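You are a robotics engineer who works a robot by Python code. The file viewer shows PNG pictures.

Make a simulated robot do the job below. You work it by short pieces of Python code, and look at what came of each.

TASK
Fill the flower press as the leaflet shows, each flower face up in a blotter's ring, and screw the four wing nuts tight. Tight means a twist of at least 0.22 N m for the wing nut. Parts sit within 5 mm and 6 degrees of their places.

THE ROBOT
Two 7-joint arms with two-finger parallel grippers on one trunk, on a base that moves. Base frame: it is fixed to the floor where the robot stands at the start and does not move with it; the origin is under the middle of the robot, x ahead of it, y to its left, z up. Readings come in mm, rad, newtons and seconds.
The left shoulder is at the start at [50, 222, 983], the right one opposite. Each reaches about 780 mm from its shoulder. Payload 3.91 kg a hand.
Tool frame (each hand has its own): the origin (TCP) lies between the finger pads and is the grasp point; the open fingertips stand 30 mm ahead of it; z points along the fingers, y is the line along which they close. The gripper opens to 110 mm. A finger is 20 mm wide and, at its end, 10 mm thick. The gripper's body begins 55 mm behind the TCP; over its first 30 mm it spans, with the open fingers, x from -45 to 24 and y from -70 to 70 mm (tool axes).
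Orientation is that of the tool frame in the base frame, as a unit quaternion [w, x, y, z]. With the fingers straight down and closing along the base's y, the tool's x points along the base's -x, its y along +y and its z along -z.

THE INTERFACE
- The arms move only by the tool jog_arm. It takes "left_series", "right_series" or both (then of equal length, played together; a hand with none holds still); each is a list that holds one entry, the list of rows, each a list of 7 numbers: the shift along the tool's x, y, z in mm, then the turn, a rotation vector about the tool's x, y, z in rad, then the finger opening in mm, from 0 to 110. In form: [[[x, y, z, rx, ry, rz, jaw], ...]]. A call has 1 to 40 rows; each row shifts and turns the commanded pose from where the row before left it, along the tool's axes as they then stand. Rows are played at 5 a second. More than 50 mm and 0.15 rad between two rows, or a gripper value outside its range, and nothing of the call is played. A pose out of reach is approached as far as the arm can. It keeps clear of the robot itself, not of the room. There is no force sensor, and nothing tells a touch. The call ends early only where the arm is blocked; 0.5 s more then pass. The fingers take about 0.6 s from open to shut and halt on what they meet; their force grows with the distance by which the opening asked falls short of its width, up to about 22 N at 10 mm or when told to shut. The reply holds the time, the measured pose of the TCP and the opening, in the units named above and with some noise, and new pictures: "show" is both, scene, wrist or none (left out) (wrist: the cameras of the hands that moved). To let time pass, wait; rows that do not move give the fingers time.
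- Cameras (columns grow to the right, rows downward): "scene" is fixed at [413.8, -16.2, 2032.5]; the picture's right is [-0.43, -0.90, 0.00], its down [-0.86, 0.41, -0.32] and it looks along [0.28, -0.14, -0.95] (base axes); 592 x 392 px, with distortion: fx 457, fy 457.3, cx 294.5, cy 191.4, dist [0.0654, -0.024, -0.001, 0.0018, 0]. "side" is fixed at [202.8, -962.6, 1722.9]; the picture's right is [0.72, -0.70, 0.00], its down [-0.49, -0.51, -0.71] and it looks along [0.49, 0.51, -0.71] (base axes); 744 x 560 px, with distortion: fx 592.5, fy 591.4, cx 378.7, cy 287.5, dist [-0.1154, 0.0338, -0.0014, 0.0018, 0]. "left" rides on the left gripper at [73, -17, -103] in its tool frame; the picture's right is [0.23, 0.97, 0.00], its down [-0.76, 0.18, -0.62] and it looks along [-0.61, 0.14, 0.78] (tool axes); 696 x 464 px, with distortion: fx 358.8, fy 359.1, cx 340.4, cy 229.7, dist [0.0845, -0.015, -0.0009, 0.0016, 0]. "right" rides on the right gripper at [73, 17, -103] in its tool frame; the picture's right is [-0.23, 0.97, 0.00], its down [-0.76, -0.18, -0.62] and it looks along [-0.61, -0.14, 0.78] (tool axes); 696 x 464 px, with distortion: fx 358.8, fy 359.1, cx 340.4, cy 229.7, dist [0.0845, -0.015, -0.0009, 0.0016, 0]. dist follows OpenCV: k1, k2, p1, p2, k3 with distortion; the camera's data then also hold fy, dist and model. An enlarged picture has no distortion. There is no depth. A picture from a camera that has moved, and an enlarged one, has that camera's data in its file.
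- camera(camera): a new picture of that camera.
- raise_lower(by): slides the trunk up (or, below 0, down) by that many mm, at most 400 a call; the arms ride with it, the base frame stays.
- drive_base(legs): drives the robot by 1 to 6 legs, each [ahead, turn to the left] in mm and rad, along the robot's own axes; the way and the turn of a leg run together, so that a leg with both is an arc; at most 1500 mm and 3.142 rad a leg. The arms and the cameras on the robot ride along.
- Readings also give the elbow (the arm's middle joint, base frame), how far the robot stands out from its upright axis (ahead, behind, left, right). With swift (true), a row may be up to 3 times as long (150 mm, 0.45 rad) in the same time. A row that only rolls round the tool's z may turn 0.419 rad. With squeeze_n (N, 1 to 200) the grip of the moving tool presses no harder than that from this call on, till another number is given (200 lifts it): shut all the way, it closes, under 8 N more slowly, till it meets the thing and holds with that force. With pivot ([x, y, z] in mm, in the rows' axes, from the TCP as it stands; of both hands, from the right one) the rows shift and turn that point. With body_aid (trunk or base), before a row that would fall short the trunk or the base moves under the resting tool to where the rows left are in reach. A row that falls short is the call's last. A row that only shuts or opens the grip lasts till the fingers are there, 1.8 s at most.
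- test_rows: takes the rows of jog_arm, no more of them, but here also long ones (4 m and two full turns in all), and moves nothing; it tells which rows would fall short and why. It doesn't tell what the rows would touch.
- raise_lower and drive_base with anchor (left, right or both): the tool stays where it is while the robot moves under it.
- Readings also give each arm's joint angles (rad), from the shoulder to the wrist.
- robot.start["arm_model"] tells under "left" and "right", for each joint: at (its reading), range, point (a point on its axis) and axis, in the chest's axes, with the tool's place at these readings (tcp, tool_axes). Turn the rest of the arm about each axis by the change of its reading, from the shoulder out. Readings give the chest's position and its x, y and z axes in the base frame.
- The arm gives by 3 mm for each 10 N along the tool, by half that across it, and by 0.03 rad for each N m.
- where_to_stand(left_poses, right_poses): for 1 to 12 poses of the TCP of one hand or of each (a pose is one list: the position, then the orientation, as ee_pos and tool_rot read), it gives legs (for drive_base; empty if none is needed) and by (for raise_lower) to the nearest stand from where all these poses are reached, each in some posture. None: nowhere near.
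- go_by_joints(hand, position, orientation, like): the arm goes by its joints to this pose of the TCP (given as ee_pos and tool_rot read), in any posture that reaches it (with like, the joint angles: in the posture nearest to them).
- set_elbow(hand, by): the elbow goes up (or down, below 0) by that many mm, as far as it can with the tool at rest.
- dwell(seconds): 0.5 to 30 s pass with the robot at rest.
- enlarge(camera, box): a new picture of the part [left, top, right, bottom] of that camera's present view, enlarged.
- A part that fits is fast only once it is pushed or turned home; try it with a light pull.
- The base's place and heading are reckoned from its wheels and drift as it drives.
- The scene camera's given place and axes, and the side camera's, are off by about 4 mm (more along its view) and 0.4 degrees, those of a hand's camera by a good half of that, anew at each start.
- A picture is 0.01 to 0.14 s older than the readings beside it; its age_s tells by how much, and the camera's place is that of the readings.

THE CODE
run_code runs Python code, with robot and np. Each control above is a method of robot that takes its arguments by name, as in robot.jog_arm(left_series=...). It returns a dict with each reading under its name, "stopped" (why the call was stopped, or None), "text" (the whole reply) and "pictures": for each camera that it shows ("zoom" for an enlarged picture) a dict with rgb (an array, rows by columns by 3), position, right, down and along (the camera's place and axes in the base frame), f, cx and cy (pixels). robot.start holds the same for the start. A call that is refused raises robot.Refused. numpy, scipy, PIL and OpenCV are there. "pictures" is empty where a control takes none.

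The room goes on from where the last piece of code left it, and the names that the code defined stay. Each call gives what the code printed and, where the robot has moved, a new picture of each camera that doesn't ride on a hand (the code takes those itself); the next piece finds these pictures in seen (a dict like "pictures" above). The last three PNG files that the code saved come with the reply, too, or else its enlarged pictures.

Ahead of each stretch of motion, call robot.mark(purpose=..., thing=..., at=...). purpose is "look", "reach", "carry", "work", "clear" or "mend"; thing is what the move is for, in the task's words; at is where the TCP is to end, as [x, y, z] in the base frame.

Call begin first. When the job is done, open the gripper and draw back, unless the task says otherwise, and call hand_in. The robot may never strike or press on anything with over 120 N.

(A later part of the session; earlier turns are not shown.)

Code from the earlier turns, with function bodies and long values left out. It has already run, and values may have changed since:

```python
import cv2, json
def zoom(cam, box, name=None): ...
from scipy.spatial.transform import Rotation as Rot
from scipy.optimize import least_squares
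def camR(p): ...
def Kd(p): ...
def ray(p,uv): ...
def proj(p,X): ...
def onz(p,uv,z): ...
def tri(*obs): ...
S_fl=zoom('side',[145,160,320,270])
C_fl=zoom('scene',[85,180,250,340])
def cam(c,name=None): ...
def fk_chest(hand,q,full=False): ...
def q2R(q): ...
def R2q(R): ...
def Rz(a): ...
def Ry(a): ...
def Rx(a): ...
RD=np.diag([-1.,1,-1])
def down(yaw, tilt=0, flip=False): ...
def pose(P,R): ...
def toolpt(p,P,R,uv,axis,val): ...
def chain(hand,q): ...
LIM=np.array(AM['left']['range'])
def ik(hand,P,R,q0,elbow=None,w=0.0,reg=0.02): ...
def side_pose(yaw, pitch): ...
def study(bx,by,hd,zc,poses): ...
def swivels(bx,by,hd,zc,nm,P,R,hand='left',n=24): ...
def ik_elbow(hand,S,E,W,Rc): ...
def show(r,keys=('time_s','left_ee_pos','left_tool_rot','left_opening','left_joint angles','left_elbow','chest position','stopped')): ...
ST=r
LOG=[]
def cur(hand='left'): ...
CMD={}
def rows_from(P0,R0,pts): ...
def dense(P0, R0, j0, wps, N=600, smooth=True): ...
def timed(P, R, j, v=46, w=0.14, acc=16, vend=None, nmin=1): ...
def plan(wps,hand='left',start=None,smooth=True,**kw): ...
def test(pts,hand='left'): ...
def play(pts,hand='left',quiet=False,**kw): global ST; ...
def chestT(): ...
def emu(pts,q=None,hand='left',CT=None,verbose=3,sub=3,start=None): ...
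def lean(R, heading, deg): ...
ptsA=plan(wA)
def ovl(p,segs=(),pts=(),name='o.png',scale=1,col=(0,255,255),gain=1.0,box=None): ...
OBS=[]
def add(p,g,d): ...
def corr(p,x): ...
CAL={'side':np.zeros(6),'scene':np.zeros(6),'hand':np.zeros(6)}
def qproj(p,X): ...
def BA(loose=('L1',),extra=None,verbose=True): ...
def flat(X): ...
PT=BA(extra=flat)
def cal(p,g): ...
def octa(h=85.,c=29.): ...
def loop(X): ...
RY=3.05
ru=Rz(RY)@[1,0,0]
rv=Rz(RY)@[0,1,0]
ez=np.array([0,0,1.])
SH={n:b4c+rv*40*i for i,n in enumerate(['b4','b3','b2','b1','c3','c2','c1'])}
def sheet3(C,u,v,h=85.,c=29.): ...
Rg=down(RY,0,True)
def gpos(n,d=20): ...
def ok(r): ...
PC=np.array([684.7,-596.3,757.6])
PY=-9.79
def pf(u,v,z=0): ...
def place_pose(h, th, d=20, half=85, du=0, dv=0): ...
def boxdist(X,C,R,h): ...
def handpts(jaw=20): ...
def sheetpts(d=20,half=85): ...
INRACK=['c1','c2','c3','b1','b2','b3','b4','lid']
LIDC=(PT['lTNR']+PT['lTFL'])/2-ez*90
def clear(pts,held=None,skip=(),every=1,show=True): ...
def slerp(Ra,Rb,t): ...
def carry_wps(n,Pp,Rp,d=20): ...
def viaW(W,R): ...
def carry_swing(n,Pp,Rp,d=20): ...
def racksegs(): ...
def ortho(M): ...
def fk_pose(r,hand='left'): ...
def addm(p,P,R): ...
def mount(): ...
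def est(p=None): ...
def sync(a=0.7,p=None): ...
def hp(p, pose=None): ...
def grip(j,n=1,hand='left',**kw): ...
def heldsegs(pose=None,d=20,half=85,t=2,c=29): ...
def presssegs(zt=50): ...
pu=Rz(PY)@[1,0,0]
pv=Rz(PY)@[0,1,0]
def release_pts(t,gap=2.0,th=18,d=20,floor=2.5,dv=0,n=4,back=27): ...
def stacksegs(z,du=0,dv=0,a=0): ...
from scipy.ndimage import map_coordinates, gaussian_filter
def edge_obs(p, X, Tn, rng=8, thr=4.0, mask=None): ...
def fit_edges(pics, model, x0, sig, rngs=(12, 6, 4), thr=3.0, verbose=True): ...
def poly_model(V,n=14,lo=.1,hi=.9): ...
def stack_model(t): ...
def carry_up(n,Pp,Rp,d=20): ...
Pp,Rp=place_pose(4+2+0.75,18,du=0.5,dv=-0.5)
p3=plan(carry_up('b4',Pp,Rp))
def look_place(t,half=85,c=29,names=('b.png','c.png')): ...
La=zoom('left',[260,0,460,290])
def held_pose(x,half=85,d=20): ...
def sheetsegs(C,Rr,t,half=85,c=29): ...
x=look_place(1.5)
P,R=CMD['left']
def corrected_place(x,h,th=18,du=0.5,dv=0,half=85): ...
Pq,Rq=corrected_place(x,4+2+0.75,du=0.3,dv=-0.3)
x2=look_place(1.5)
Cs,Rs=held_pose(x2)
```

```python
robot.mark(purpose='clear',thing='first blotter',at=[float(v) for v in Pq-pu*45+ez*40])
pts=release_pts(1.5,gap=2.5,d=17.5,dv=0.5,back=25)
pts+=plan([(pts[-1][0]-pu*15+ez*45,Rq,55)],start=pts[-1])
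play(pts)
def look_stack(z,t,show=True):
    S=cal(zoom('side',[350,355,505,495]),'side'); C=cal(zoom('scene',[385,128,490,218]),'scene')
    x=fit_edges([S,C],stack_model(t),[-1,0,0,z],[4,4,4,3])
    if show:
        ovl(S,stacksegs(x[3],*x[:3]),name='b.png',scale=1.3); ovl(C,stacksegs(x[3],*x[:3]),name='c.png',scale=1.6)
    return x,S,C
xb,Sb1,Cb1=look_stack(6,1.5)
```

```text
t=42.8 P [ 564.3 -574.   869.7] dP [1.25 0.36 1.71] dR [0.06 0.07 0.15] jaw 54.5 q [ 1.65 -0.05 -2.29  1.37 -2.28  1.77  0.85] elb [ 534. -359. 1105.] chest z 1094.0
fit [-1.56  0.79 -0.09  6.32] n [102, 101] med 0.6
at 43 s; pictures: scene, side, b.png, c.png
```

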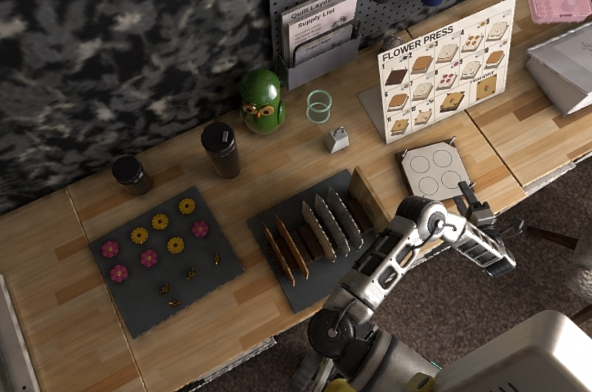

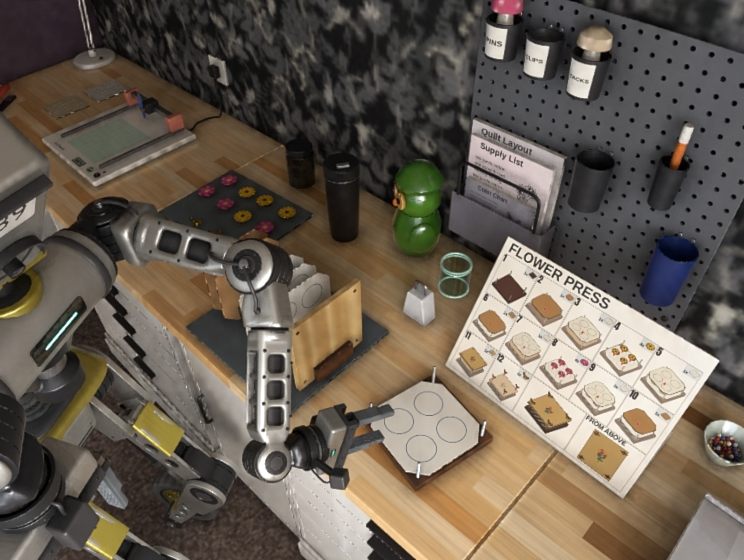

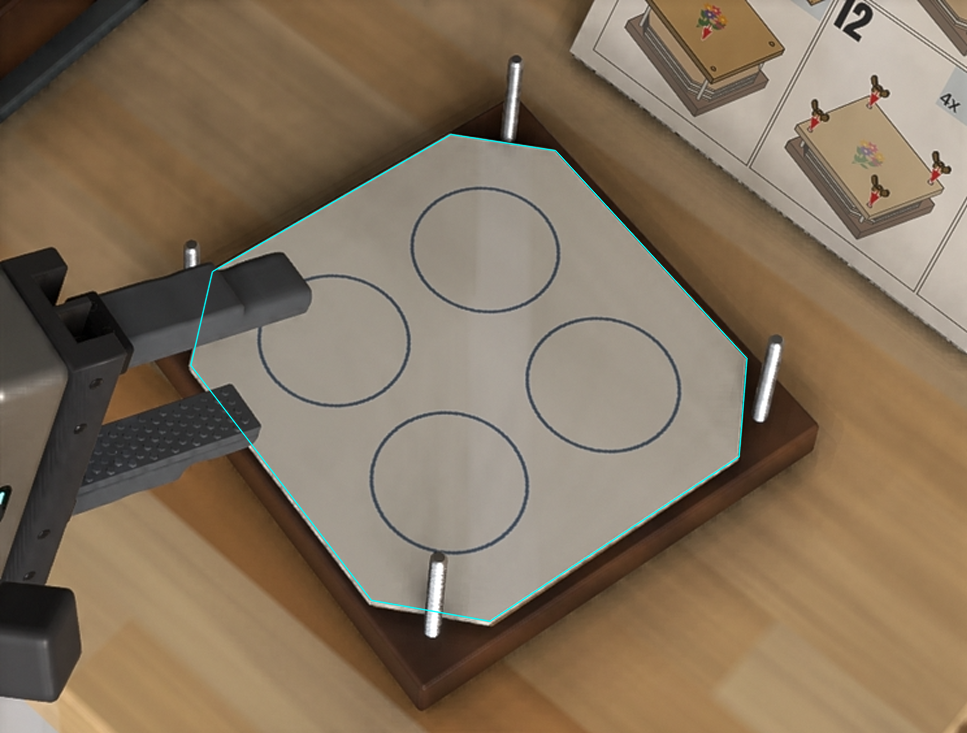

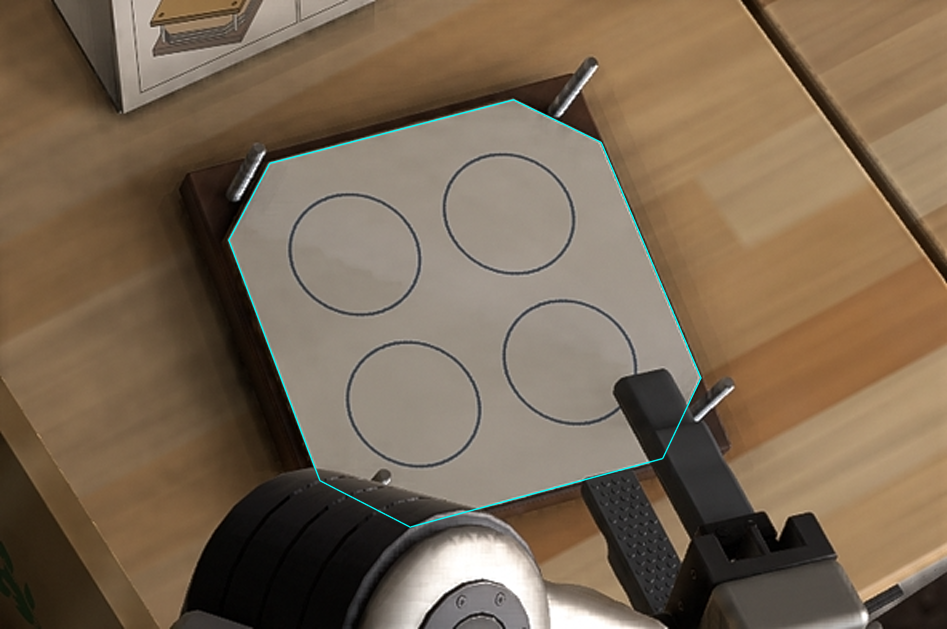

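```python
def circ(C,r,n=48,u=np.array([1.,0,0]),v=np.array([0,1.,0])): return np.array([C+r*(u*np.cos(a)+v*np.sin(a)) for a in np.arange(n)*2*np.pi/n])
def ring_fit(p,C,r0=27.5,z=None):
    g=gaussian_filter(p['rgb'].astype(float).mean(2),1.0); Q=[]
    for a in np.arange(0,6.28,.1):
        rr=np.arange(r0-5,r0+5,.05); X=C+rr[:,None]*np.array([np.cos(a),np.sin(a),0]); uv=qproj(p,X)
        v=map_coordinates(g,[uv[:,1],uv[:,0]],order=1,mode='nearest'); k=v.argmin()
        if min(v[:20].mean(),v[-20:].mean())-v[k]>12 and 20<k<len(rr)-20: Q.append(X[k])
    Q=np.array(Q)
    s=least_squares(lambda x:np.hypot(Q[:,0]-x[0],Q[:,1]-x[1])-x[2],[C[0],C[1],r0],loss='cauchy',f_scale=.3)
    return np.array([s.x[0],s.x[1],C[2]]),s.x[2],len(Q)
for a,b in((1,-1),(1,1),(-1,-1),(-1,1)):
    for p in (Sb1,Cb1):
        c_,r_,n_=ring_fit(p,pf(a*34-1.5,b*34+.8,6.2)); print(a,b,Rz(-PY)@(c_-PC),round(r_,2),n_)
TILT=30; FT=np.array([-5.5,0,26.])   # flower's middle in the tool frame
def fpose(C,yaw): R=down(yaw,TILT,True); return np.array(C)-R@FT,R
def over_wps(rev=False):
    w=[(np.array([720,-440,975]),down(-45,TILT,True)),(np.array([770,-230,985]),down(-15,TILT,True)),(np.array([800,-20,950]),down(12,TILT,True))]
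    return w[::-1] if rev else w
sync(0.7)
Pf,Rf=fpose(PT['y4']-ez*2.5,38)
p1=plan([((640,-500,965),slerp(Rq,down(-30,TILT,True),0.55)),((740,-340,1000),down(-25,TILT,True)),over_wps()[2],(Pf+ez*90-Rf[:,0]*8,Rf,58),(Pf+ez*45,Rf,58)])
p2=plan([(Pf,Rf)],start=p1[-1])
Pr,Rr=fpose(pf(34,-34,13),-55)
p3=plan([(Pf+ez*70,Rf)]+over_wps(True)+[(Pr+ez*90,Rr),(Pr+ez*25,Rr)],start=p2[-1]); p4=plan([(Pr,Rr)],start=p3[-1])
clear(p1); clear(p3); r=test(p1+p2+p3+p4); o=emu(p1+p2+p3+p4,verbose=4)
```

```text
1 -1 [ 33.17 -33.87   6.2 ] 27.58 63
1 -1 [ 34.02 -33.92   6.2 ] 27.52 63
1 1 [33.33 36.32  6.2 ] 27.58 63
1 1 [34.11 36.15  6.2 ] 27.54 63
-1 -1 [-37.02 -33.89   6.2 ] 27.58 61
-1 -1 [-36.15 -33.81   6.2 ] 27.51 57
-1 1 [-36.87  36.36   6.2 ] 27.57 54
-1 1 [-36.13  36.22   6.2 ] 27.53 63
sync [ 1.06 -0.21  0.71] [0.02 0.05 0.12]
{('hand', 'lid'): (41.3, 13)}
{('hand', 'lid'): (25.0, 15), ('hand', 'table'): (28.2, 1)}
55 rows: every row is in reach
1 [ 567. -573.  876.] [ 1.67 -0.03 -2.26  1.39 -2.26  1.77  0.87] [ 540. -356. 1110.] 0.0
5 [ 611. -534.  941.] [ 1.82  0.31 -2.04  1.64 -2.13  1.76  1.11] [ 615. -295. 1156.] 0.0
9 [ 679. -451.  984.] [ 1.92  0.8  -1.88  1.9  -2.01  1.67  1.32] [ 689. -169. 1164.] 0.0
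13 [ 751. -307.  999.] [ 2.02  1.43 -1.8   2.13 -1.92  1.61  1.34] [ 692.   10. 1117.] 0.0
17 [ 791. -130.  974.] [ 2.04  1.98 -1.73  2.24 -2.06  1.73  1.19] [ 610.  130. 1045.] 0.0
21 [799.  48. 933.] [ 2.    2.43 -1.65  2.14 -2.2   1.64  0.99] [ 495.  185. 1005.] 0.0
25 [799. 172. 844.] [ 1.77  2.55 -1.84  1.86 -2.25  1.23  1.16] [ 452.  204. 1042.] 0.0
29 [801. 172. 783.] [ 1.86  2.53 -2.03  1.77 -2.37  1.11  1.21] [ 459.  197. 1018.] 0.0
33 [801. 128. 901.] [ 1.69  2.53 -1.67  1.99 -2.12  1.31  1.06] [ 456.  206. 1064.] 0.0
37 [799. -46. 957.] [ 1.67  2.21 -1.51  2.22 -2.02  1.52  1.18] [ 547.  178. 1079.] 0.0
41 [ 771. -225.  985.] [ 1.67  1.71 -1.45  2.22 -1.95  1.61  1.26] [ 657.   81. 1094.] 0.0
45 [ 726. -403.  978.] [ 1.64  1.2  -1.48  1.98 -1.96  1.48  1.14] [ 708.  -62. 1104.] 0.0
49 [ 710. -579.  936.] [ 1.56  0.66 -1.52  1.35 -2.    1.27  0.91] [ 679. -218. 1091.] 0.0
53 [ 708. -629.  821.] [ 1.37  0.44 -1.57  0.99 -2.04  0.99  0.78] [ 642. -267. 1038.] 0.0
55 [ 708. -629.  796.] [ 1.32  0.42 -1.58  0.94 -2.06  0.94  0.78] [ 636. -270. 1026.] 0.0
at 43 s; pictures: scene, side
```

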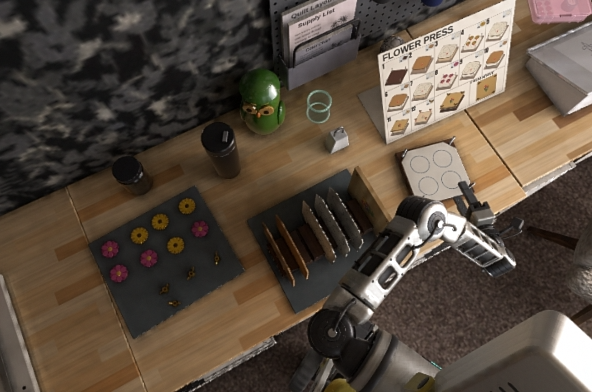

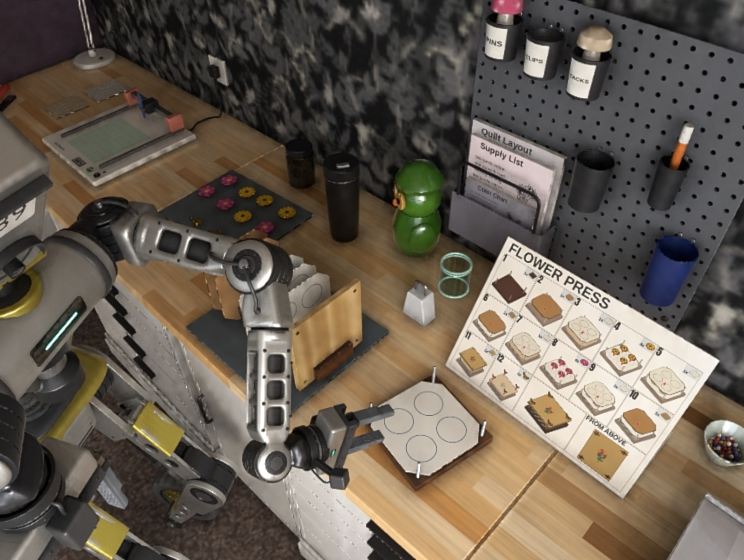

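```python
robot.mark(purpose='reach',thing='first yellow flower',at=[float(v) for v in Pf])
play(p1); Lf=cam('left','a.png'); sync(0.8,Lf)
La=zoom('left',[230,90,470,280])
ovl(hp(La),loop(circ(PT['y4']-ez*1.5,24)),pts=[PT['y4']],name='b.png',scale=1.5,gain=1.2)
Sf=zoom('side',[215,175,305,240]); ovl(cal(Sf,'side'),loop(circ(PT['y4']-ez*1.5,24)),name='c.png',scale=1.3,gain=1.3)
```

```text
t=48.8 P [803.6 171.5 826.7] dP [ 2.43 -0.67 -1.09] dR [-0.23 -0.    0.25] jaw 57.7 q [ 1.59  2.48 -1.92  1.83 -2.2   1.05  1.3 ] elb [ 471.  206. 1086.] chest z 1094.5
sync [ 1.94 -0.14 -1.13] [-0.24 -0.06  0.24]
at 49 s; pictures: scene, side, a.png, b.png, c.png
```

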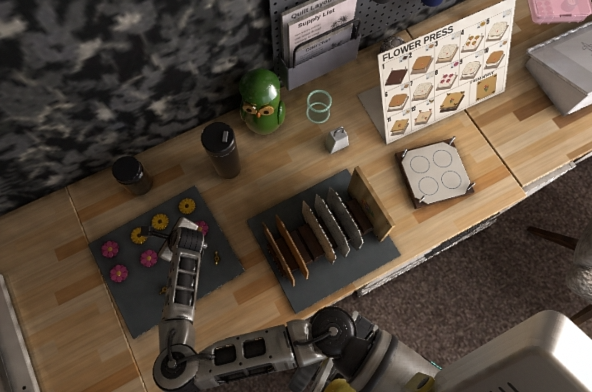

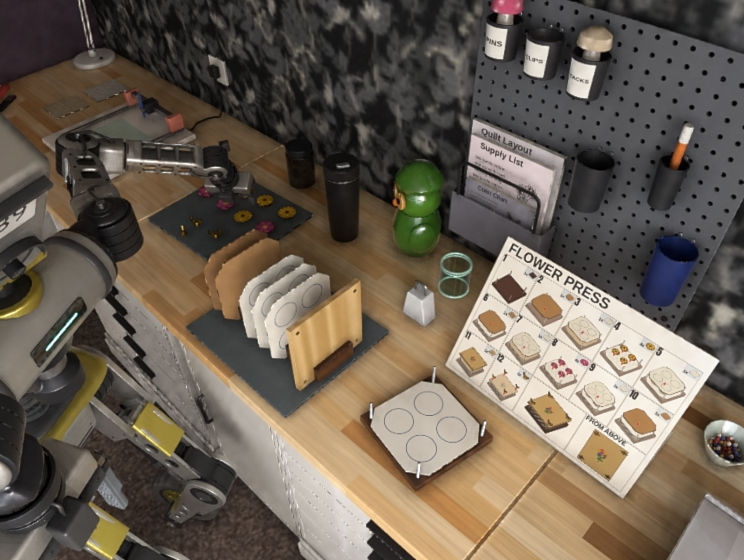

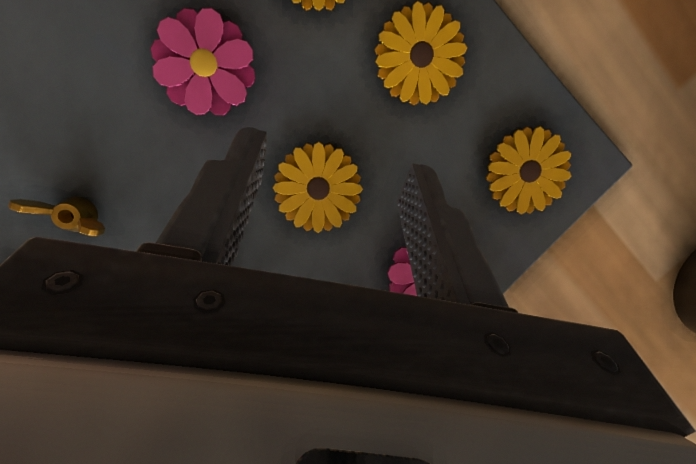

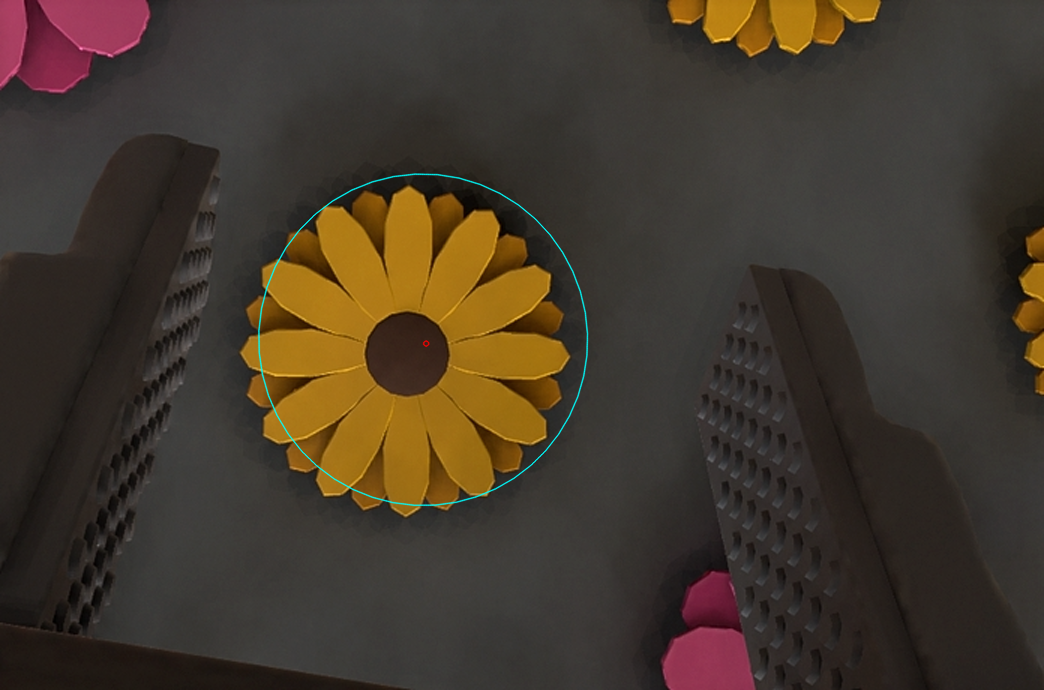

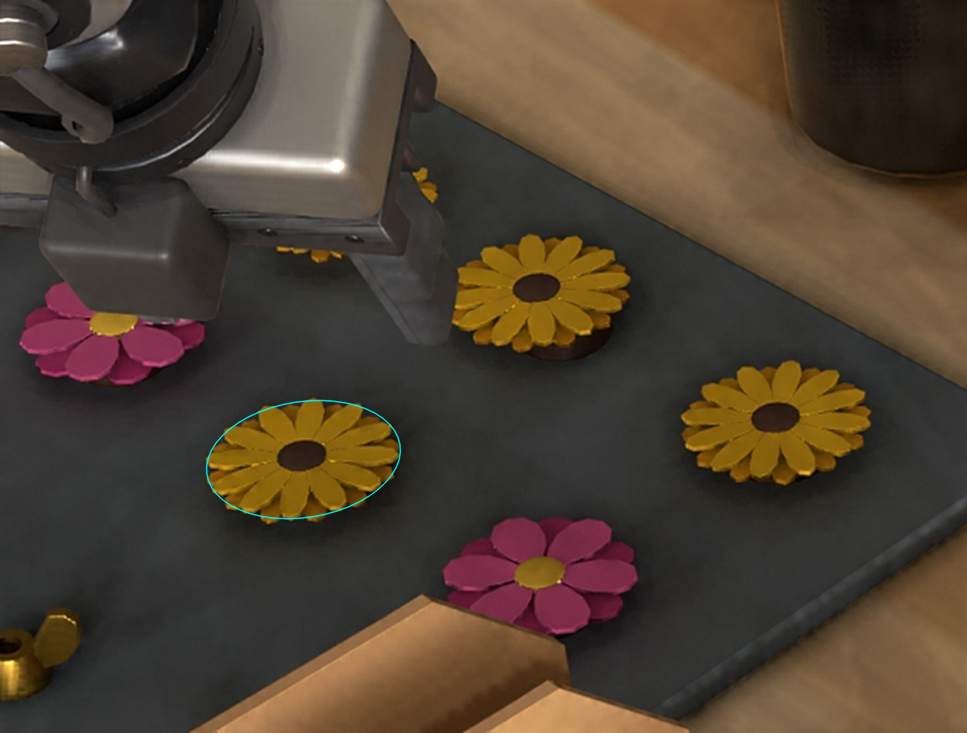

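```python
from scipy import ndimage as ndi
def disc(p,X,kind,rmm=13):
    uv=qproj(p,X)[0]; sc=p['f']/np.linalg.norm(np.array(X)-p['position']); im=gaussian_filter(p['rgb'].astype(float),(.7,.7,0))
    H,W=im.shape[:2]; yy,xx=np.mgrid[:H,:W]; roi=np.hypot(xx-uv[0],yy-uv[1])<rmm*sc
    s=im.sum(2)+1
    f=(im[...,0]+im[...,1]-2*im[...,2]) if kind=='y' else -(im[...,1]-im[...,2])/s
    lo,hi=np.percentile(f[roi],[4,75]); m=(f<(lo+hi)/2)&roi
    m=ndi.binary_opening(m,iterations=max(1,int(sc*0.8))); lab,n=ndi.label(m)
    k=1+np.argmax(ndi.sum(m,lab,range(1,n+1))); m=ndi.binary_fill_holes(lab==k)
    return np.array([xx[m].mean(),yy[m].mean()]), np.sqrt(m.sum()/np.pi)/sc
def raw_hp(p):
    P,R=CMD['left']; t,M=mount(); q=dict(p); q['position']=P+R@t; q['right'],q['down'],q['along']=M@R.T; return q
F1=raw_hp(zoom('left',[130,0,660,260]))
OBS[:]=[o for o in OBS if o[2][0] not in 'py']
for n in ['p1','p2','p3','p4','y1','y2','y3','y4']:
    for p,g in ((S_fl,'side'),(C_fl,'scene')):
        uv,r_=disc(dict(cal(p,g)),PT[n],n[0],11); add(p,g,{n:uv})
    if n in('p3','y2','y3','y4'):
        uv,r_=disc(cal(F1,'hand'),PT[n],n[0]); add(F1,'F1',{n:uv}); print(n,uv,r_)
add(raw_hp(Lf),'F1',{'fmFR':(631.5,165),'n3':(65,215.5)}); add(S_fl,'side',{'fmFR':(717,285)}); add(C_fl,'scene',{'fmFR':(361,14)})
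old=dict(CAL); PT2=BA(extra=flat)
for k in ['p1','p2','p3','p4','y1','y2','y3','y4','n3','fmFR','mFR','tFL','tNR','bFL','bNR']: print(k,PT2[k],PT2[k]-PT.get(k,PT2[k]))
```

```text
p3 [98.24 89.84] 7.518067077141379
y2 [389.92  77.57] 7.01905276569372
y3 [534.87 233.92] 6.77159790980523
y4 [250.9  255.37] 6.093329526378496
side [ 3.67  0.96  1.11 -0.22  0.24  0.26]
scene [-2.87 -3.42  1.44 -0.2   0.3   0.45]
hand [ 2.05  0.41  0.78  0.06 -0.04  0.05]
F1 [ 0.18 -0.07  0.09 -0.02 -0.06  0.05]
L1 [-0.95  0.29  0.18 -0.01 -0.03 -0.06]
L2 [ 0.06  0.02 -0.34 -0.05  0.04 -0.01]
L3 [0.18 0.06 0.1  0.1  0.02 0.  ]
side rms 0.97 [('bFR', [0.4, -2.1])]
scene rms 0.55 []
L1 rms 0.98 []
L2 rms 1.06 []
L3 rms 0.5 []
side rms 0.83 [('mNR', [-2.2, 1.4])]
scene rms 0.61 []
L1 rms 0.83 []
L2 rms 0.31 []
L3 rms 0.52 []
side rms 0.66 []
side rms 0.38 []
scene rms 8.02 [('n3', [-37.0, 6.3])]
F1 rms 0.34 []
F1 rms 60.55 [('n3', [121.1, 0.7])]
p1 [872.76 346.11 760.68] [-2.7   0.38  0.67]
p2 [797.75 345.14 760.68] [-3.03  0.11  0.72]
p3 [802.34 256.46 760.74] [-2.35 -0.56  0.73]
p4 [820.2   98.34 760.66] [-2.48  0.08  0.69]
y1 [875.74 260.43 760.68] [-2.85  0.39  0.69]
y2 [888.56 193.51 760.75] [-3.12 -0.01  0.81]
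y3 [899.62 107.9  760.62] [-3.08  1.19  0.55]
y4 [805.24 177.26 760.68] [-2.43  0.02  0.65]
n3 [732.71 213.65 719.17] [ 18.14  46.73 -38.61]
fmFR [954.68  64.34 746.43] [0. 0. 0.]
mFR [ 809.51 -369.32  744.49] [-1.06  1.    0.79]
tFL [ 769.9  -534.61  807.45] [-0.39  1.27  0.55]
tNR [ 599.33 -655.76  807.29] [0.34 0.98 0.57]
bFL [ 769.93 -534.8   758.83] [-0.4   1.27  0.65]
bNR [ 599.23 -656.09  758.81] [0.34 0.98 0.67]
at 49 s; pictures: 138_zoom.png
```

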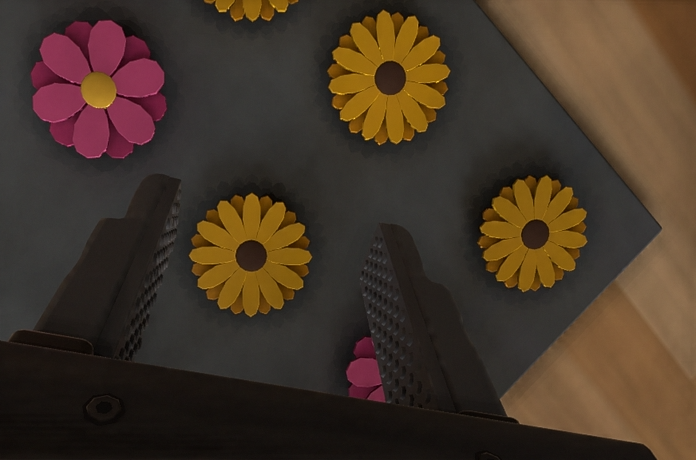

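```python
OBS[:]=[(o[0],o[1],'n2' if (o[1]=='F1' and o[2]=='n3') else o[2],o[3]) for o in OBS]
PT2=BA(extra=flat,verbose=False); CAL2=dict(CAL); CAL.update(old)
for k in ['p1','p2','p3','p4','y1','y2','y3','y4','n2','n3','fmFR']: print(k,PT2[k])
FL={k:PT2[k].copy() for k in ['p1','p2','p3','p4','y1','y2','y3','y4']}
FT=np.array([-5.7,0,27.3]); ZF=760.4
def see_flower(X,kind,z,name=None):
    p=hp(cam('left')); uv=proj(p,X)[0]; h=75
    q=hp(zoom('left',[max(0,uv[0]-h*1.3),max(0,uv[1]-h),min(696,uv[0]+h*1.3),min(464,uv[1]+h)]))
    uv,r_=disc(q,X,kind); C=onz(q,uv,z); 
    if name: ovl(q,loop(circ(C-ez*1.0,24)),pts=[C],name=name,gain=1.2)
    return C,r_
C,r_=see_flower(FL['y4'],'y',ZF); print(C,r_)
Pf,Rf=fpose(C-ez*2,38)
play(plan([(Pf+ez*25,Rf),(Pf,Rf)],v=30,acc=12))
C2,r_=see_flower(C,'y',ZF,'a.png'); print(C2,r_,Rf.T@(C2-ez*2-Pf))
Sf=zoom('side',[205,185,275,240],'c.png')
```

```text
side [ 3.36  0.21  0.87 -0.18  0.22  0.26]
scene [-3.22 -2.48  1.91 -0.25  0.28  0.45]
hand [2.14 0.25 0.79 0.06 0.01 0.02]
F1 [ 0.16 -0.08  0.02 -0.02 -0.02  0.  ]
L1 [-0.97  0.3   0.21  0.   -0.04 -0.04]
L2 [ 0.06  0.05 -0.31 -0.03  0.03  0.  ]
L3 [0.21 0.03 0.12 0.08 0.01 0.01]
p1 [872.98 345.82 759.85]
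p2 [797.95 344.88 759.85]
p3 [802.5  256.94 759.87]
p4 [820.43  98.18 759.84]
y1 [875.96 260.18 759.85]
y2 [888.93 193.61 759.87]
y3 [899.85 107.72 759.79]
y4 [805.31 177.37 759.81]
n2 [703.42 246.28 757.36]
n3 [712.27 166.23 758.11]
fmFR [954.86  64.06 745.71]
[804.58 177.89 760.4 ] 6.154826753231652
t=49.8 P [798.9 173.6 783.6] dP [ 1.18  1.07 -1.29] dR [ 0.01 -0.24 -0.34] jaw 57.7 q [ 1.52  2.41 -2.07  1.79 -2.28  0.88  1.46] elb [ 489.  199. 1094.] chest z 1094.3
[804.63 177.64 760.4 ] 6.143418590731303 [-5.81  0.23 27.24]
at 50 s; pictures: scene, side, a.png, c.png
```

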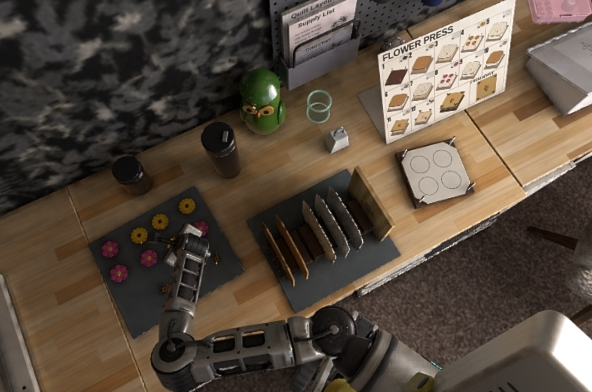

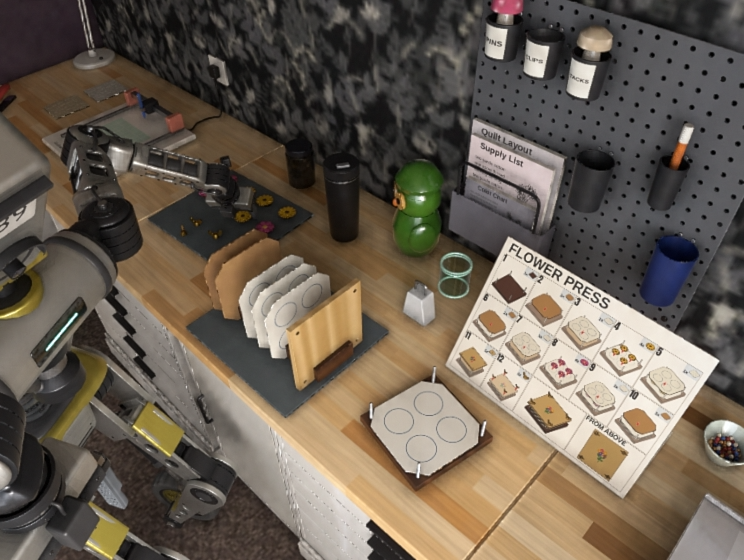

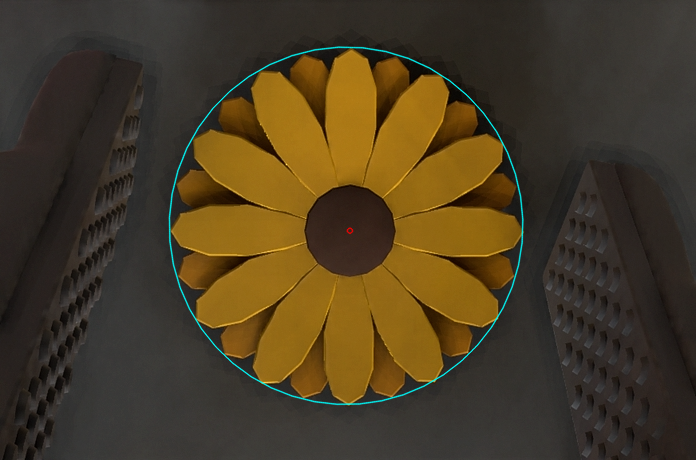

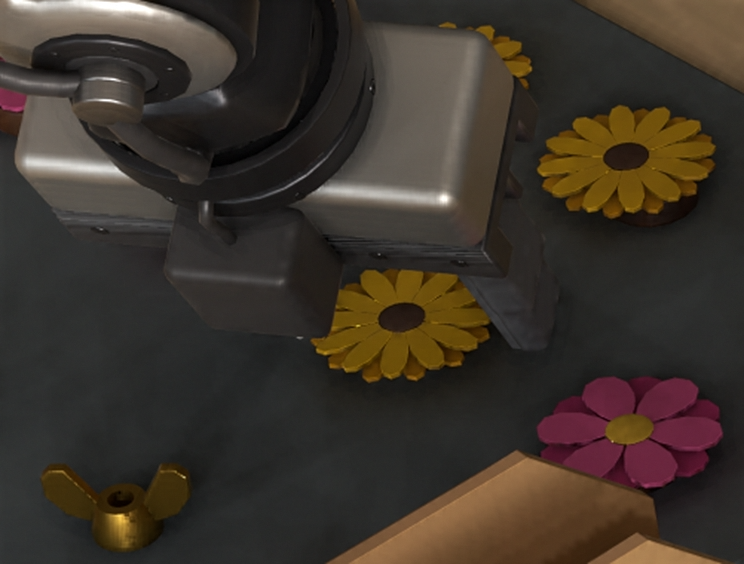

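```python
r=grip(0,1,squeeze_n=4)
C3,r_=see_flower(C2,'y',ZF,'a.png'); P,R=CMD['left']; print(C3,r_,R.T@(C3-ez*2-P))
```

```text
t=51.1 P [798.9 173.5 783.6] dP [ 1.18  0.97 -1.29] dR [ 0.01 -0.24 -0.34] jaw 46.2 q [ 1.52  2.41 -2.07  1.79 -2.28  0.88  1.46] elb [ 489.  199. 1094.] chest z 1094.3
[804.55 178.15 760.4 ] 6.14684808319283 [-5.59 -0.23 27.37]
at 51 s; pictures: scene, side, a.png
```

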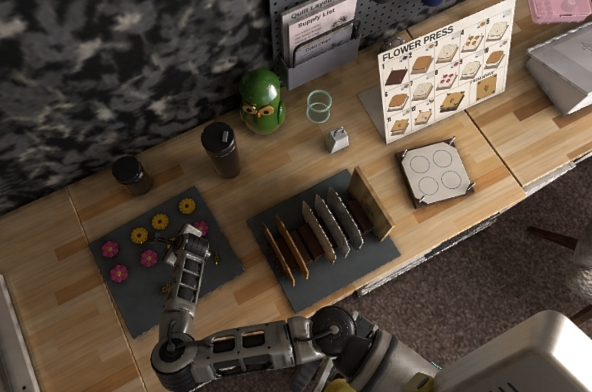

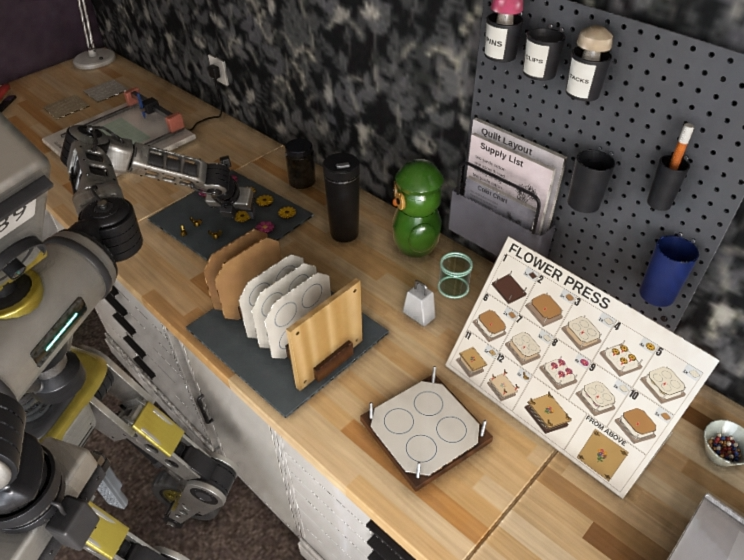

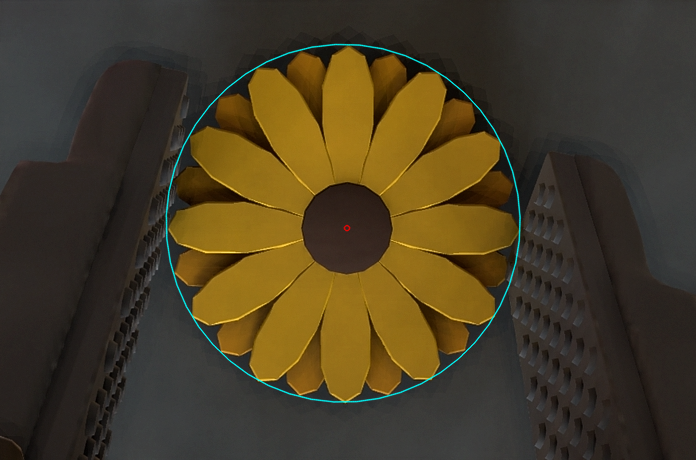

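```python
def held_flower(kind,name=None):
    P,R=CMD['left']; X=P+R@FT+ez*2; C,r_=see_flower(X,kind,X[2],name); return R.T@(C-ez*2-P),r_
Pr,Rr=fpose(pf(35-.3,-35+.6,12.3),-55)
robot.mark(purpose='carry',thing='first yellow flower',at=[float(v) for v in Pr])
play(plan([(Pf+ez*70,Rf)])); h,r_=held_flower('y','a.png'); print(h,r_)
p3=plan([(np.array([800,90,915]),down(27,TILT,True))]+over_wps(True)[1:]+[(Pr+ez*100,Rr),(Pr+ez*35,Rr)]); clear(p3); r=test(p3)
```

```text
t=52.4 P [797.  171.9 853.5] dP [-0.72 -0.63 -1.39] dR [ 0.01 -0.24 -0.34] jaw 46.3 q [ 1.32  2.48 -1.84  1.89 -2.09  0.93  1.38] elb [ 475.  202. 1145.] chest z 1094.7
[-5.58 -0.23 27.37] 6.141046889067532
{('hand', 'lid'): (25.3, 13)}
23 rows: every row is in reach
at 52 s; pictures: scene, side, a.png
```

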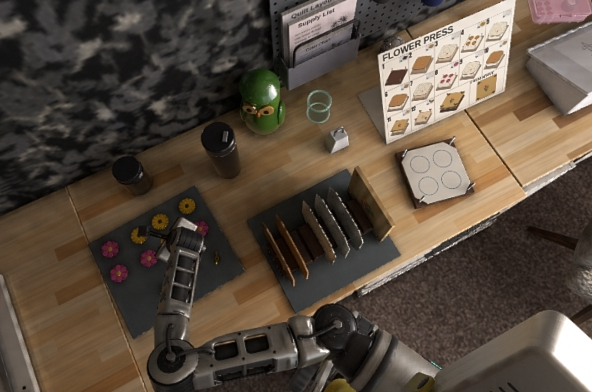

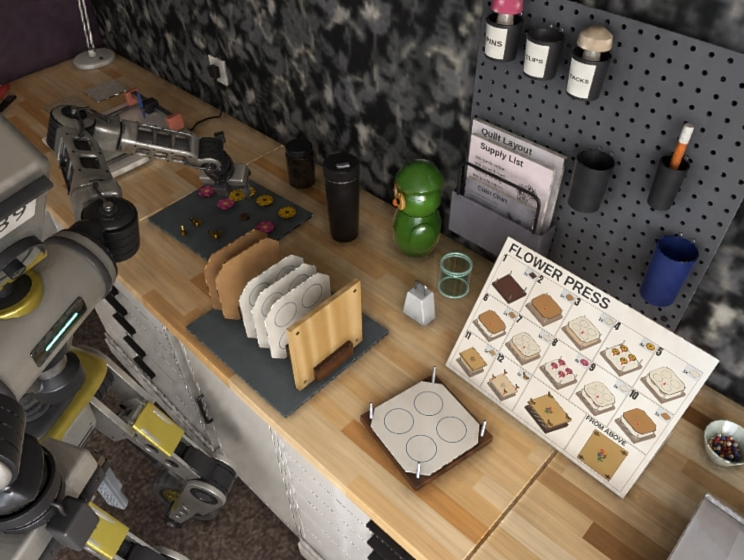

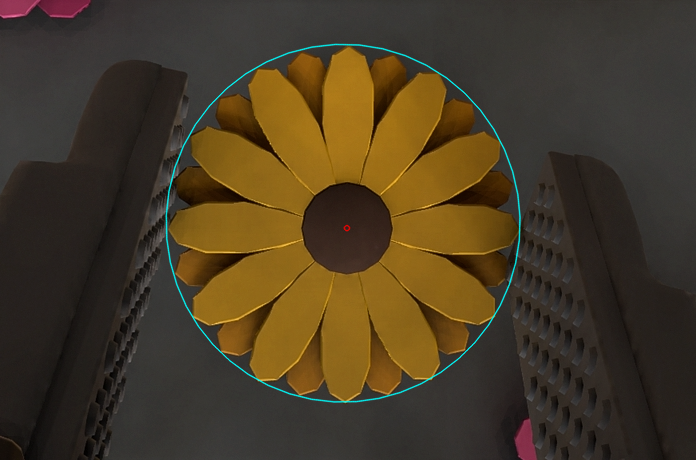

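```python
p3=plan([(np.array([800,90,915]),down(27,TILT,True))]+over_wps(True)[1:]+[(Pr+ez*110+np.array([0,25,0]),Rr),(Pr+ez*65,Rr)])
play(p3); Lr=cam('left'); sync(0.8,Lr)
def ringsegs(z,du=-1.4,dv=1.2):
    s=[]
    for a in(-35,35):
        for b in(-35,35): s+=loop(circ(pf(a+du,b+dv,z),27.54))
    return s
ovl(hp(Lr),ringsegs(6)+presssegs(),name='a.png',scale=1.5); print(held_flower('y'))
```

```text
t=57.4 P [ 703.6 -628.7  860.4] dP [-4.45  0.26 -0.99] dR [-0.09 -0.19 -0.28] jaw 46.3 q [ 1.23  0.43 -1.15  1.06 -2.29  1.23  0.67] elb [ 640. -264. 1008.] chest z 1095.0
sync [-4.12  0.3  -1.45] [-0.07 -0.17 -0.27]
(array([-5.63, -0.25, 27.34]), np.float64(6.181322521017503))
at 57 s; pictures: scene, side, a.png
```

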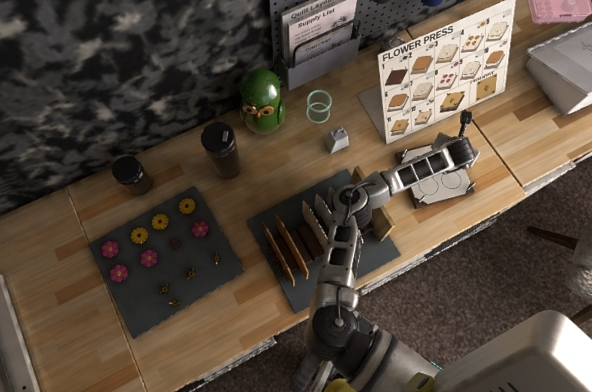

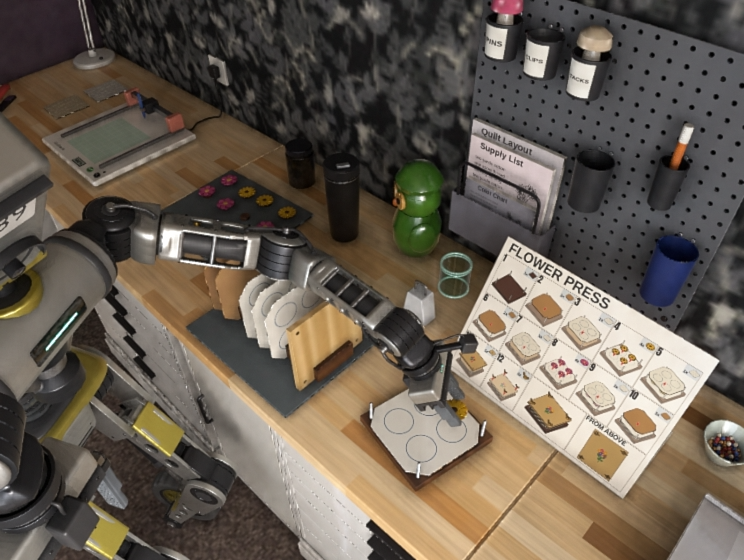

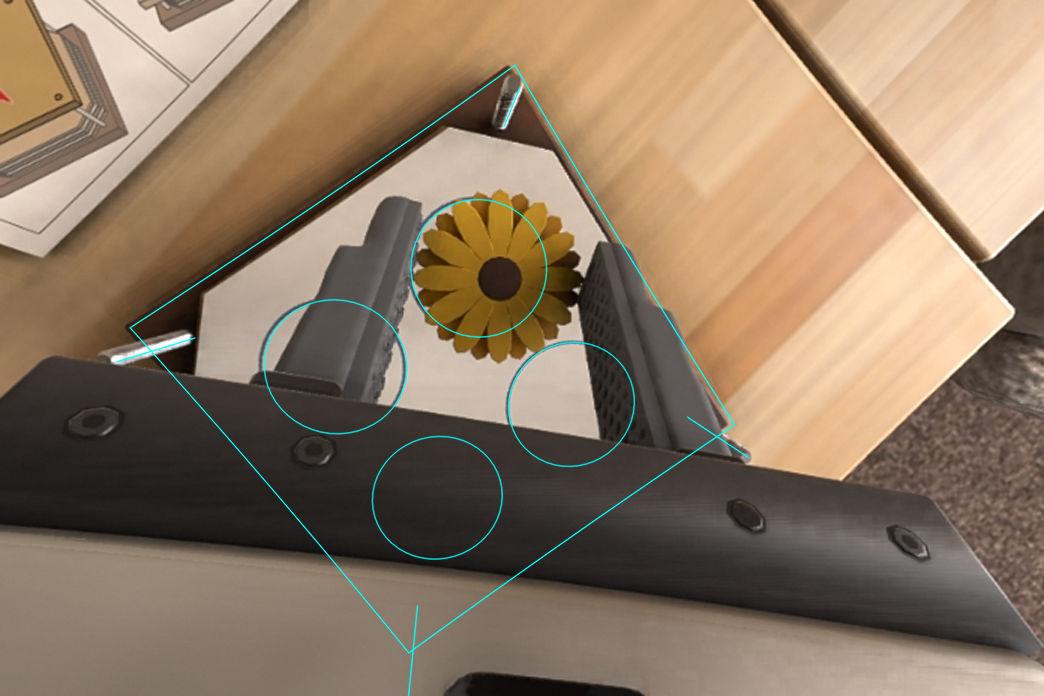

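```python
import math,time
def rx(a): c,s=math.cos(a),math.sin(a); return np.array([[1,0,0],[0,c,-s],[0,s,c]])
def ry(a): c,s=math.cos(a),math.sin(a); return np.array([[c,0,s],[0,1,0],[-s,0,c]])
def rz(a): c,s=math.cos(a),math.sin(a); return np.array([[c,-s,0],[s,c,0],[0,0,1]])
SHO=np.array([50,222.2,0.])
def fkf(q):
    R1=ry(-q[0]); R2=R1@rx(q[1]); R3=R2@rz(q[2]); E=SHO+R3@[20,0,-297.65]; R4=R3@ry(-q[3]); W=E+R4@[-20,0,-288.]
    R5=R4@rz(q[4]); R6=R5@ry(-q[5]); R7=R6@rz(q[6]); P=W-190*R7[:,2]
    ax=np.array([[0,-1,0],R1[:,0],R2[:,2],-R3[:,1],R4[:,2],-R5[:,1],R6[:,2]]); pp=np.array([SHO,SHO,SHO,E,W,W,W])
    return P,R7@RD,pp,ax
def emu2(pts,q,CT,th,sub=2):
    c,Rb=CT; q=np.array(q,float); out=[]; m,k,lw,pw=th[:4]; Wj=np.exp(np.concatenate([th[4:10],[0]]))
    p0,r0,_,_=fkf(q)
    for (P,R,j) in pts:
        Pc=Rb.T@(P-c); Rc=Rb.T@R; rv_=Rot.from_matrix(r0.T@Rc).as_rotvec()
        for s in range(1,sub+1):
            Pt=p0+(Pc-p0)*s/sub; Rt=r0@cv2.Rodrigues(rv_*s/sub)[0]
            for it in range(2):
                p,r,pp,ax=fkf(q); D=Rt@r.T
                J=np.vstack([np.cross(ax,p-pp).T/1000,ax.T*.3]); e=np.concatenate([(Pt-p)/1000,.15*np.array([D[2,1]-D[1,2],D[0,2]-D[2,0],D[1,0]-D[0,1]])])
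                JW=J*Wj; Jp=JW.T@np.linalg.inv(JW@J.T+1e-6*np.eye(6)); dq=Jp@e
                if it==0:
                    g=np.maximum(0,1-(q-LIM[:,0])/m)**pw-np.maximum(0,1-(LIM[:,1]-q)/m)**pw
                    g=k*g/sub+lw*(LIM.mean(1)-q)/sub; dq=dq+g-Jp@(J@g)
                q=np.clip(q+dq,LIM[:,0],LIM[:,1])
        p,r,pp,ax=fkf(q); p0,r0=Pc,Rc; out.append((q.copy(),Rb@pp[3]+c,Rb@pp[4]+c,np.linalg.norm(p-Pc)))
    return out
def ep(i): return (*LOG[i][1],0)
PpA,RpA=place_pose(4,18); PpB,_=place_pose(6.75,18,du=.5,dv=-.5); RqB=LOG[12][1][1]
wS=carry_swing('c3',PpA,RpA); PfA,RfA=fpose(PT['y4']-ez*2.5,38)
DATA={0:ptsA,1:plan([((675,-230,995),lean(down(310,0,True),0,9)),ep(1)],start=ep(0)),2:plan([ep(2)],start=ep(1)),4:plan(wS[:3],start=ep(3)),5:plan(wS[3:],start=ep(4)),
 6:plan([ep(6)],start=ep(5),v=25,acc=10),8:plan([((590,-500,985),slerp(RpA,Rg,0.45)),(gpos('b4')+ez*65-rv*15-ru*5,slerp(RpA,Rg,0.93)),ep(8)],start=ep(7)),9:plan([ep(9)],start=ep(8)),
 11:plan(carry_up('b4',PpB,RpA),start=ep(10)),12:plan([ep(12)],start=ep(11),v=25,acc=10),
 14:plan([((640,-500,965),slerp(RqB,down(-30,TILT,True),0.55)),((740,-340,1000),down(-25,TILT,True)),over_wps()[2],(PfA+ez*90-RfA[:,0]*8,RfA),ep(14)],start=ep(13)),
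 15:plan([ep(15)],start=ep(14),v=30,acc=12),17:plan([ep(17)],start=ep(16)),18:p3}
print(len(LOG))
def q_of(i): return np.array(LOG[i][2]['left_joint angles']) if i>=0 else np.array([1.883,0.281,-1.283,1.36,-1.335,1.988,-1.969])
def CT_of(i): r=LOG[i][2]; return np.array(r['chest position']),ortho(np.array(r['chest axes']).T)
def resid(th,keys=None):
    return np.array([(emu2(DATA[i],q_of(i-1),CT_of(i),th)[-1][0]-q_of(i))[[0,2]] for i in (keys or DATA)])
t0=time.time()
for th in ([.3,0,0,1],[.3,.1,0,1],[.5,.1,0,1],[.5,.2,0,2],[.35,.3,0,1],[.6,.1,0.0,2],[.3,.1,.01,1]):
    r=resid(np.array(th+[0]*6,float)); print(th,r[:,0],np.sqrt((r**2).mean()).round(3))
print(time.time()-t0)
```

```text
19
[0.3, 0, 0, 1] [-0.36  0.25  0.09  0.31 -0.17 -0.   -0.36 -0.05  0.01  0.03  0.44  0.13  0.07  0.  ] 0.209
[0.3, 0.1, 0, 1] [-0.12  0.19  0.06  0.22 -0.11  0.   -0.15 -0.05  0.03  0.01  0.44  0.1   0.04 -0.01] 0.133
[0.5, 0.1, 0, 1] [-0.02  0.22  0.04  0.18 -0.08 -0.01 -0.13 -0.05  0.02 -0.    0.42  0.09  0.03  0.  ] 0.119
[0.5, 0.2, 0, 2] [ 0.03  0.15  0.03  0.14 -0.05 -0.01  0.03 -0.05  0.02 -0.01  0.41  0.07  0.   -0.  ] 0.099
[0.35, 0.3, 0, 1] [ 0.1   0.09 -0.01  0.03 -0.01 -0.01  0.16 -0.05 -0.   -0.02  0.39  0.03 -0.04 -0.01] 0.098
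[0.6, 0.1, 0.0, 2] [-0.07  0.21  0.05  0.21 -0.09 -0.01 -0.15 -0.05  0.03  0.    0.42  0.1   0.03  0.  ] 0.127
[0.3, 0.1, 0.01, 1] [-0.18 -0.05  0.    0.07 -0.12  0.   -0.19 -0.08  0.02  0.01  0.27  0.08  0.01 -0.03] 0.108
2.460918664932251
at 57 s; pictures: none, as the robot has not moved
```

```python
t0=time.time()
def f(th): return np.concatenate([resid(th).ravel(),th[4:]*0.03])
s=least_squares(f,np.array([.4,.2,.005,1.5]+[0]*6,float),x_scale=[.1,.1,.01,.5]+[.5]*6,diff_step=None,max_nfev=10,bounds=([.1,0,-.02,.5]+[-3]*6,[1.2,1,.1,4]+[3]*6))
TH=s.x; print(TH.round(4).tolist(),resid(TH)[:,0],np.sqrt((resid(TH)**2).mean()),time.time()-t0)
```

```text
[0.5527, 0.8916, 0.006, 3.99, -0.5213, 0.0124, 0.0623, 0.0, -0.546, 0.5187] [-0.   -0.04  0.    0.02  0.02  0.   -0.01 -0.05  0.01 -0.01  0.06 -0.04 -0.03  0.03] 0.028526406435240063 41.199371099472046
at 57 s; pictures: none, as the robot has not moved
```

```python
def armclear(pts,q=None,CT=None,verbose=0,skip=()):
    CT=CT or (np.array(ST['chest position']),ortho(np.array(ST['chest axes']).T))
    o=emu2(pts,ST['left_joint angles'] if q is None else q,CT,TH); S=CT[1]@SHO+CT[0]; best=(1e9,)
    for i,(q_,E,W,err) in enumerate(o):
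        X=np.vstack([np.linspace(S,E,8),np.linspace(E,W,8)]); rad=np.array([60,60,55,55,55,55,55,70,70,50,45,45,45,45,45,55])
        for s in INRACK:
            if s in skip: continue
            d=(boxdist(X,LIDC if s=='lid' else SH[s],Rz(RY),[90,6,90] if s=='lid' else [85,2,85])-rad).min()
            if d<best[0]: best=(round(d,1),s,i+1)
        if verbose and (i%verbose==0 or i==len(o)-1): print(i+1,pts[i][0].round(),q_,E.round(),round(err,1))
    print('arm clearance',best,'max err',round(max(x[3] for x in o),1),'end elbow',o[-1][1].round(),'q',o[-1][0]); return o
pd=plan([(Pr,Rr)]); o=armclear(pd)
# trial of a return path with a late turn of the hand
def ret_wps(Pf,Rf,Pr,Rr,zt=1000,y1=18,y2=0,t2=20):
    return [(Pf+ez*70,Rf),(np.array([800,40,935]),down(28,TILT,True)),(np.array([775,-200,zt-5]),down(y1,t2+4,True)),(np.array([730,-420,zt]),down(y2,t2,True)),(Pr+ez*115+np.array([0,20,0]),slerp(down(y2,t2,True),Rr,.7)),(Pr+ez*35,Rr)]
for ring,yaw in (((35,-35),-55),((-35,35),-55)):
  for kw in (dict(),dict(zt=1010,y1=25,y2=15,t2=15),dict(zt=1020,y1=25,y2=15,t2=10)):
    Pr_,Rr_=fpose(pf(*ring,12.3),yaw)
    pa=plan(ret_wps(Pf,Rf,Pr_,Rr_,**kw),start=(Pf,Rf,0)); pa+=plan([(Pr_,Rr_)],start=pa[-1]); print(ring,kw,len(pa)); o=armclear(pa,q=q_of(16))
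```

```text
arm clearance (np.float64(3.7), 'b3', 4) max err 0.0 end elbow [ 627. -265.  990.] q [ 1.17  0.4  -1.22  0.94 -2.3   1.07  0.68]
(35, -35) {} 28
arm clearance (np.float64(37.4), 'lid', 28) max err 0.6 end elbow [ 637. -272. 1032.] q [ 1.35  0.42 -1.63  0.94 -2.02  0.93  0.79]
(35, -35) {'zt': 1010, 'y1': 25, 'y2': 15, 't2': 15} 30
arm clearance (np.float64(45.5), 'lid', 30) max err 12.2 end elbow [ 638. -276. 1045.] q [ 1.41  0.41 -1.77  0.94 -1.93  0.87  0.82]
(35, -35) {'zt': 1020, 'y1': 25, 'y2': 15, 't2': 10} 30
arm clearance (np.float64(46.8), 'lid', 30) max err 12.8 end elbow [ 637. -277. 1047.] q [ 1.42  0.41 -1.79  0.94 -1.92  0.86  0.82]
(-35, 35) {} 28
arm clearance (np.float64(23.6), 'lid', 28) max err 0.0 end elbow [ 680. -207. 1043.] q [ 1.37  0.68 -1.72  1.55 -2.23  1.05  1.19]
(-35, 35) {'zt': 1010, 'y1': 25, 'y2': 15, 't2': 15} 30
arm clearance (np.float64(29.6), 'lid', 30) max err 11.7 end elbow [ 680. -214. 1063.] q [ 1.46  0.66 -1.86  1.55 -2.18  0.98  1.25]
(-35, 35) {'zt': 1020, 'y1': 25, 'y2': 15, 't2': 10} 30
arm clearance (np.float64(30.2), 'lid', 30) max err 12.5 end elbow [ 680. -215. 1065.] q [ 1.47  0.66 -1.87  1.55 -2.18  0.98  1.25]
at 57 s; pictures: none, as the robot has not moved
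```

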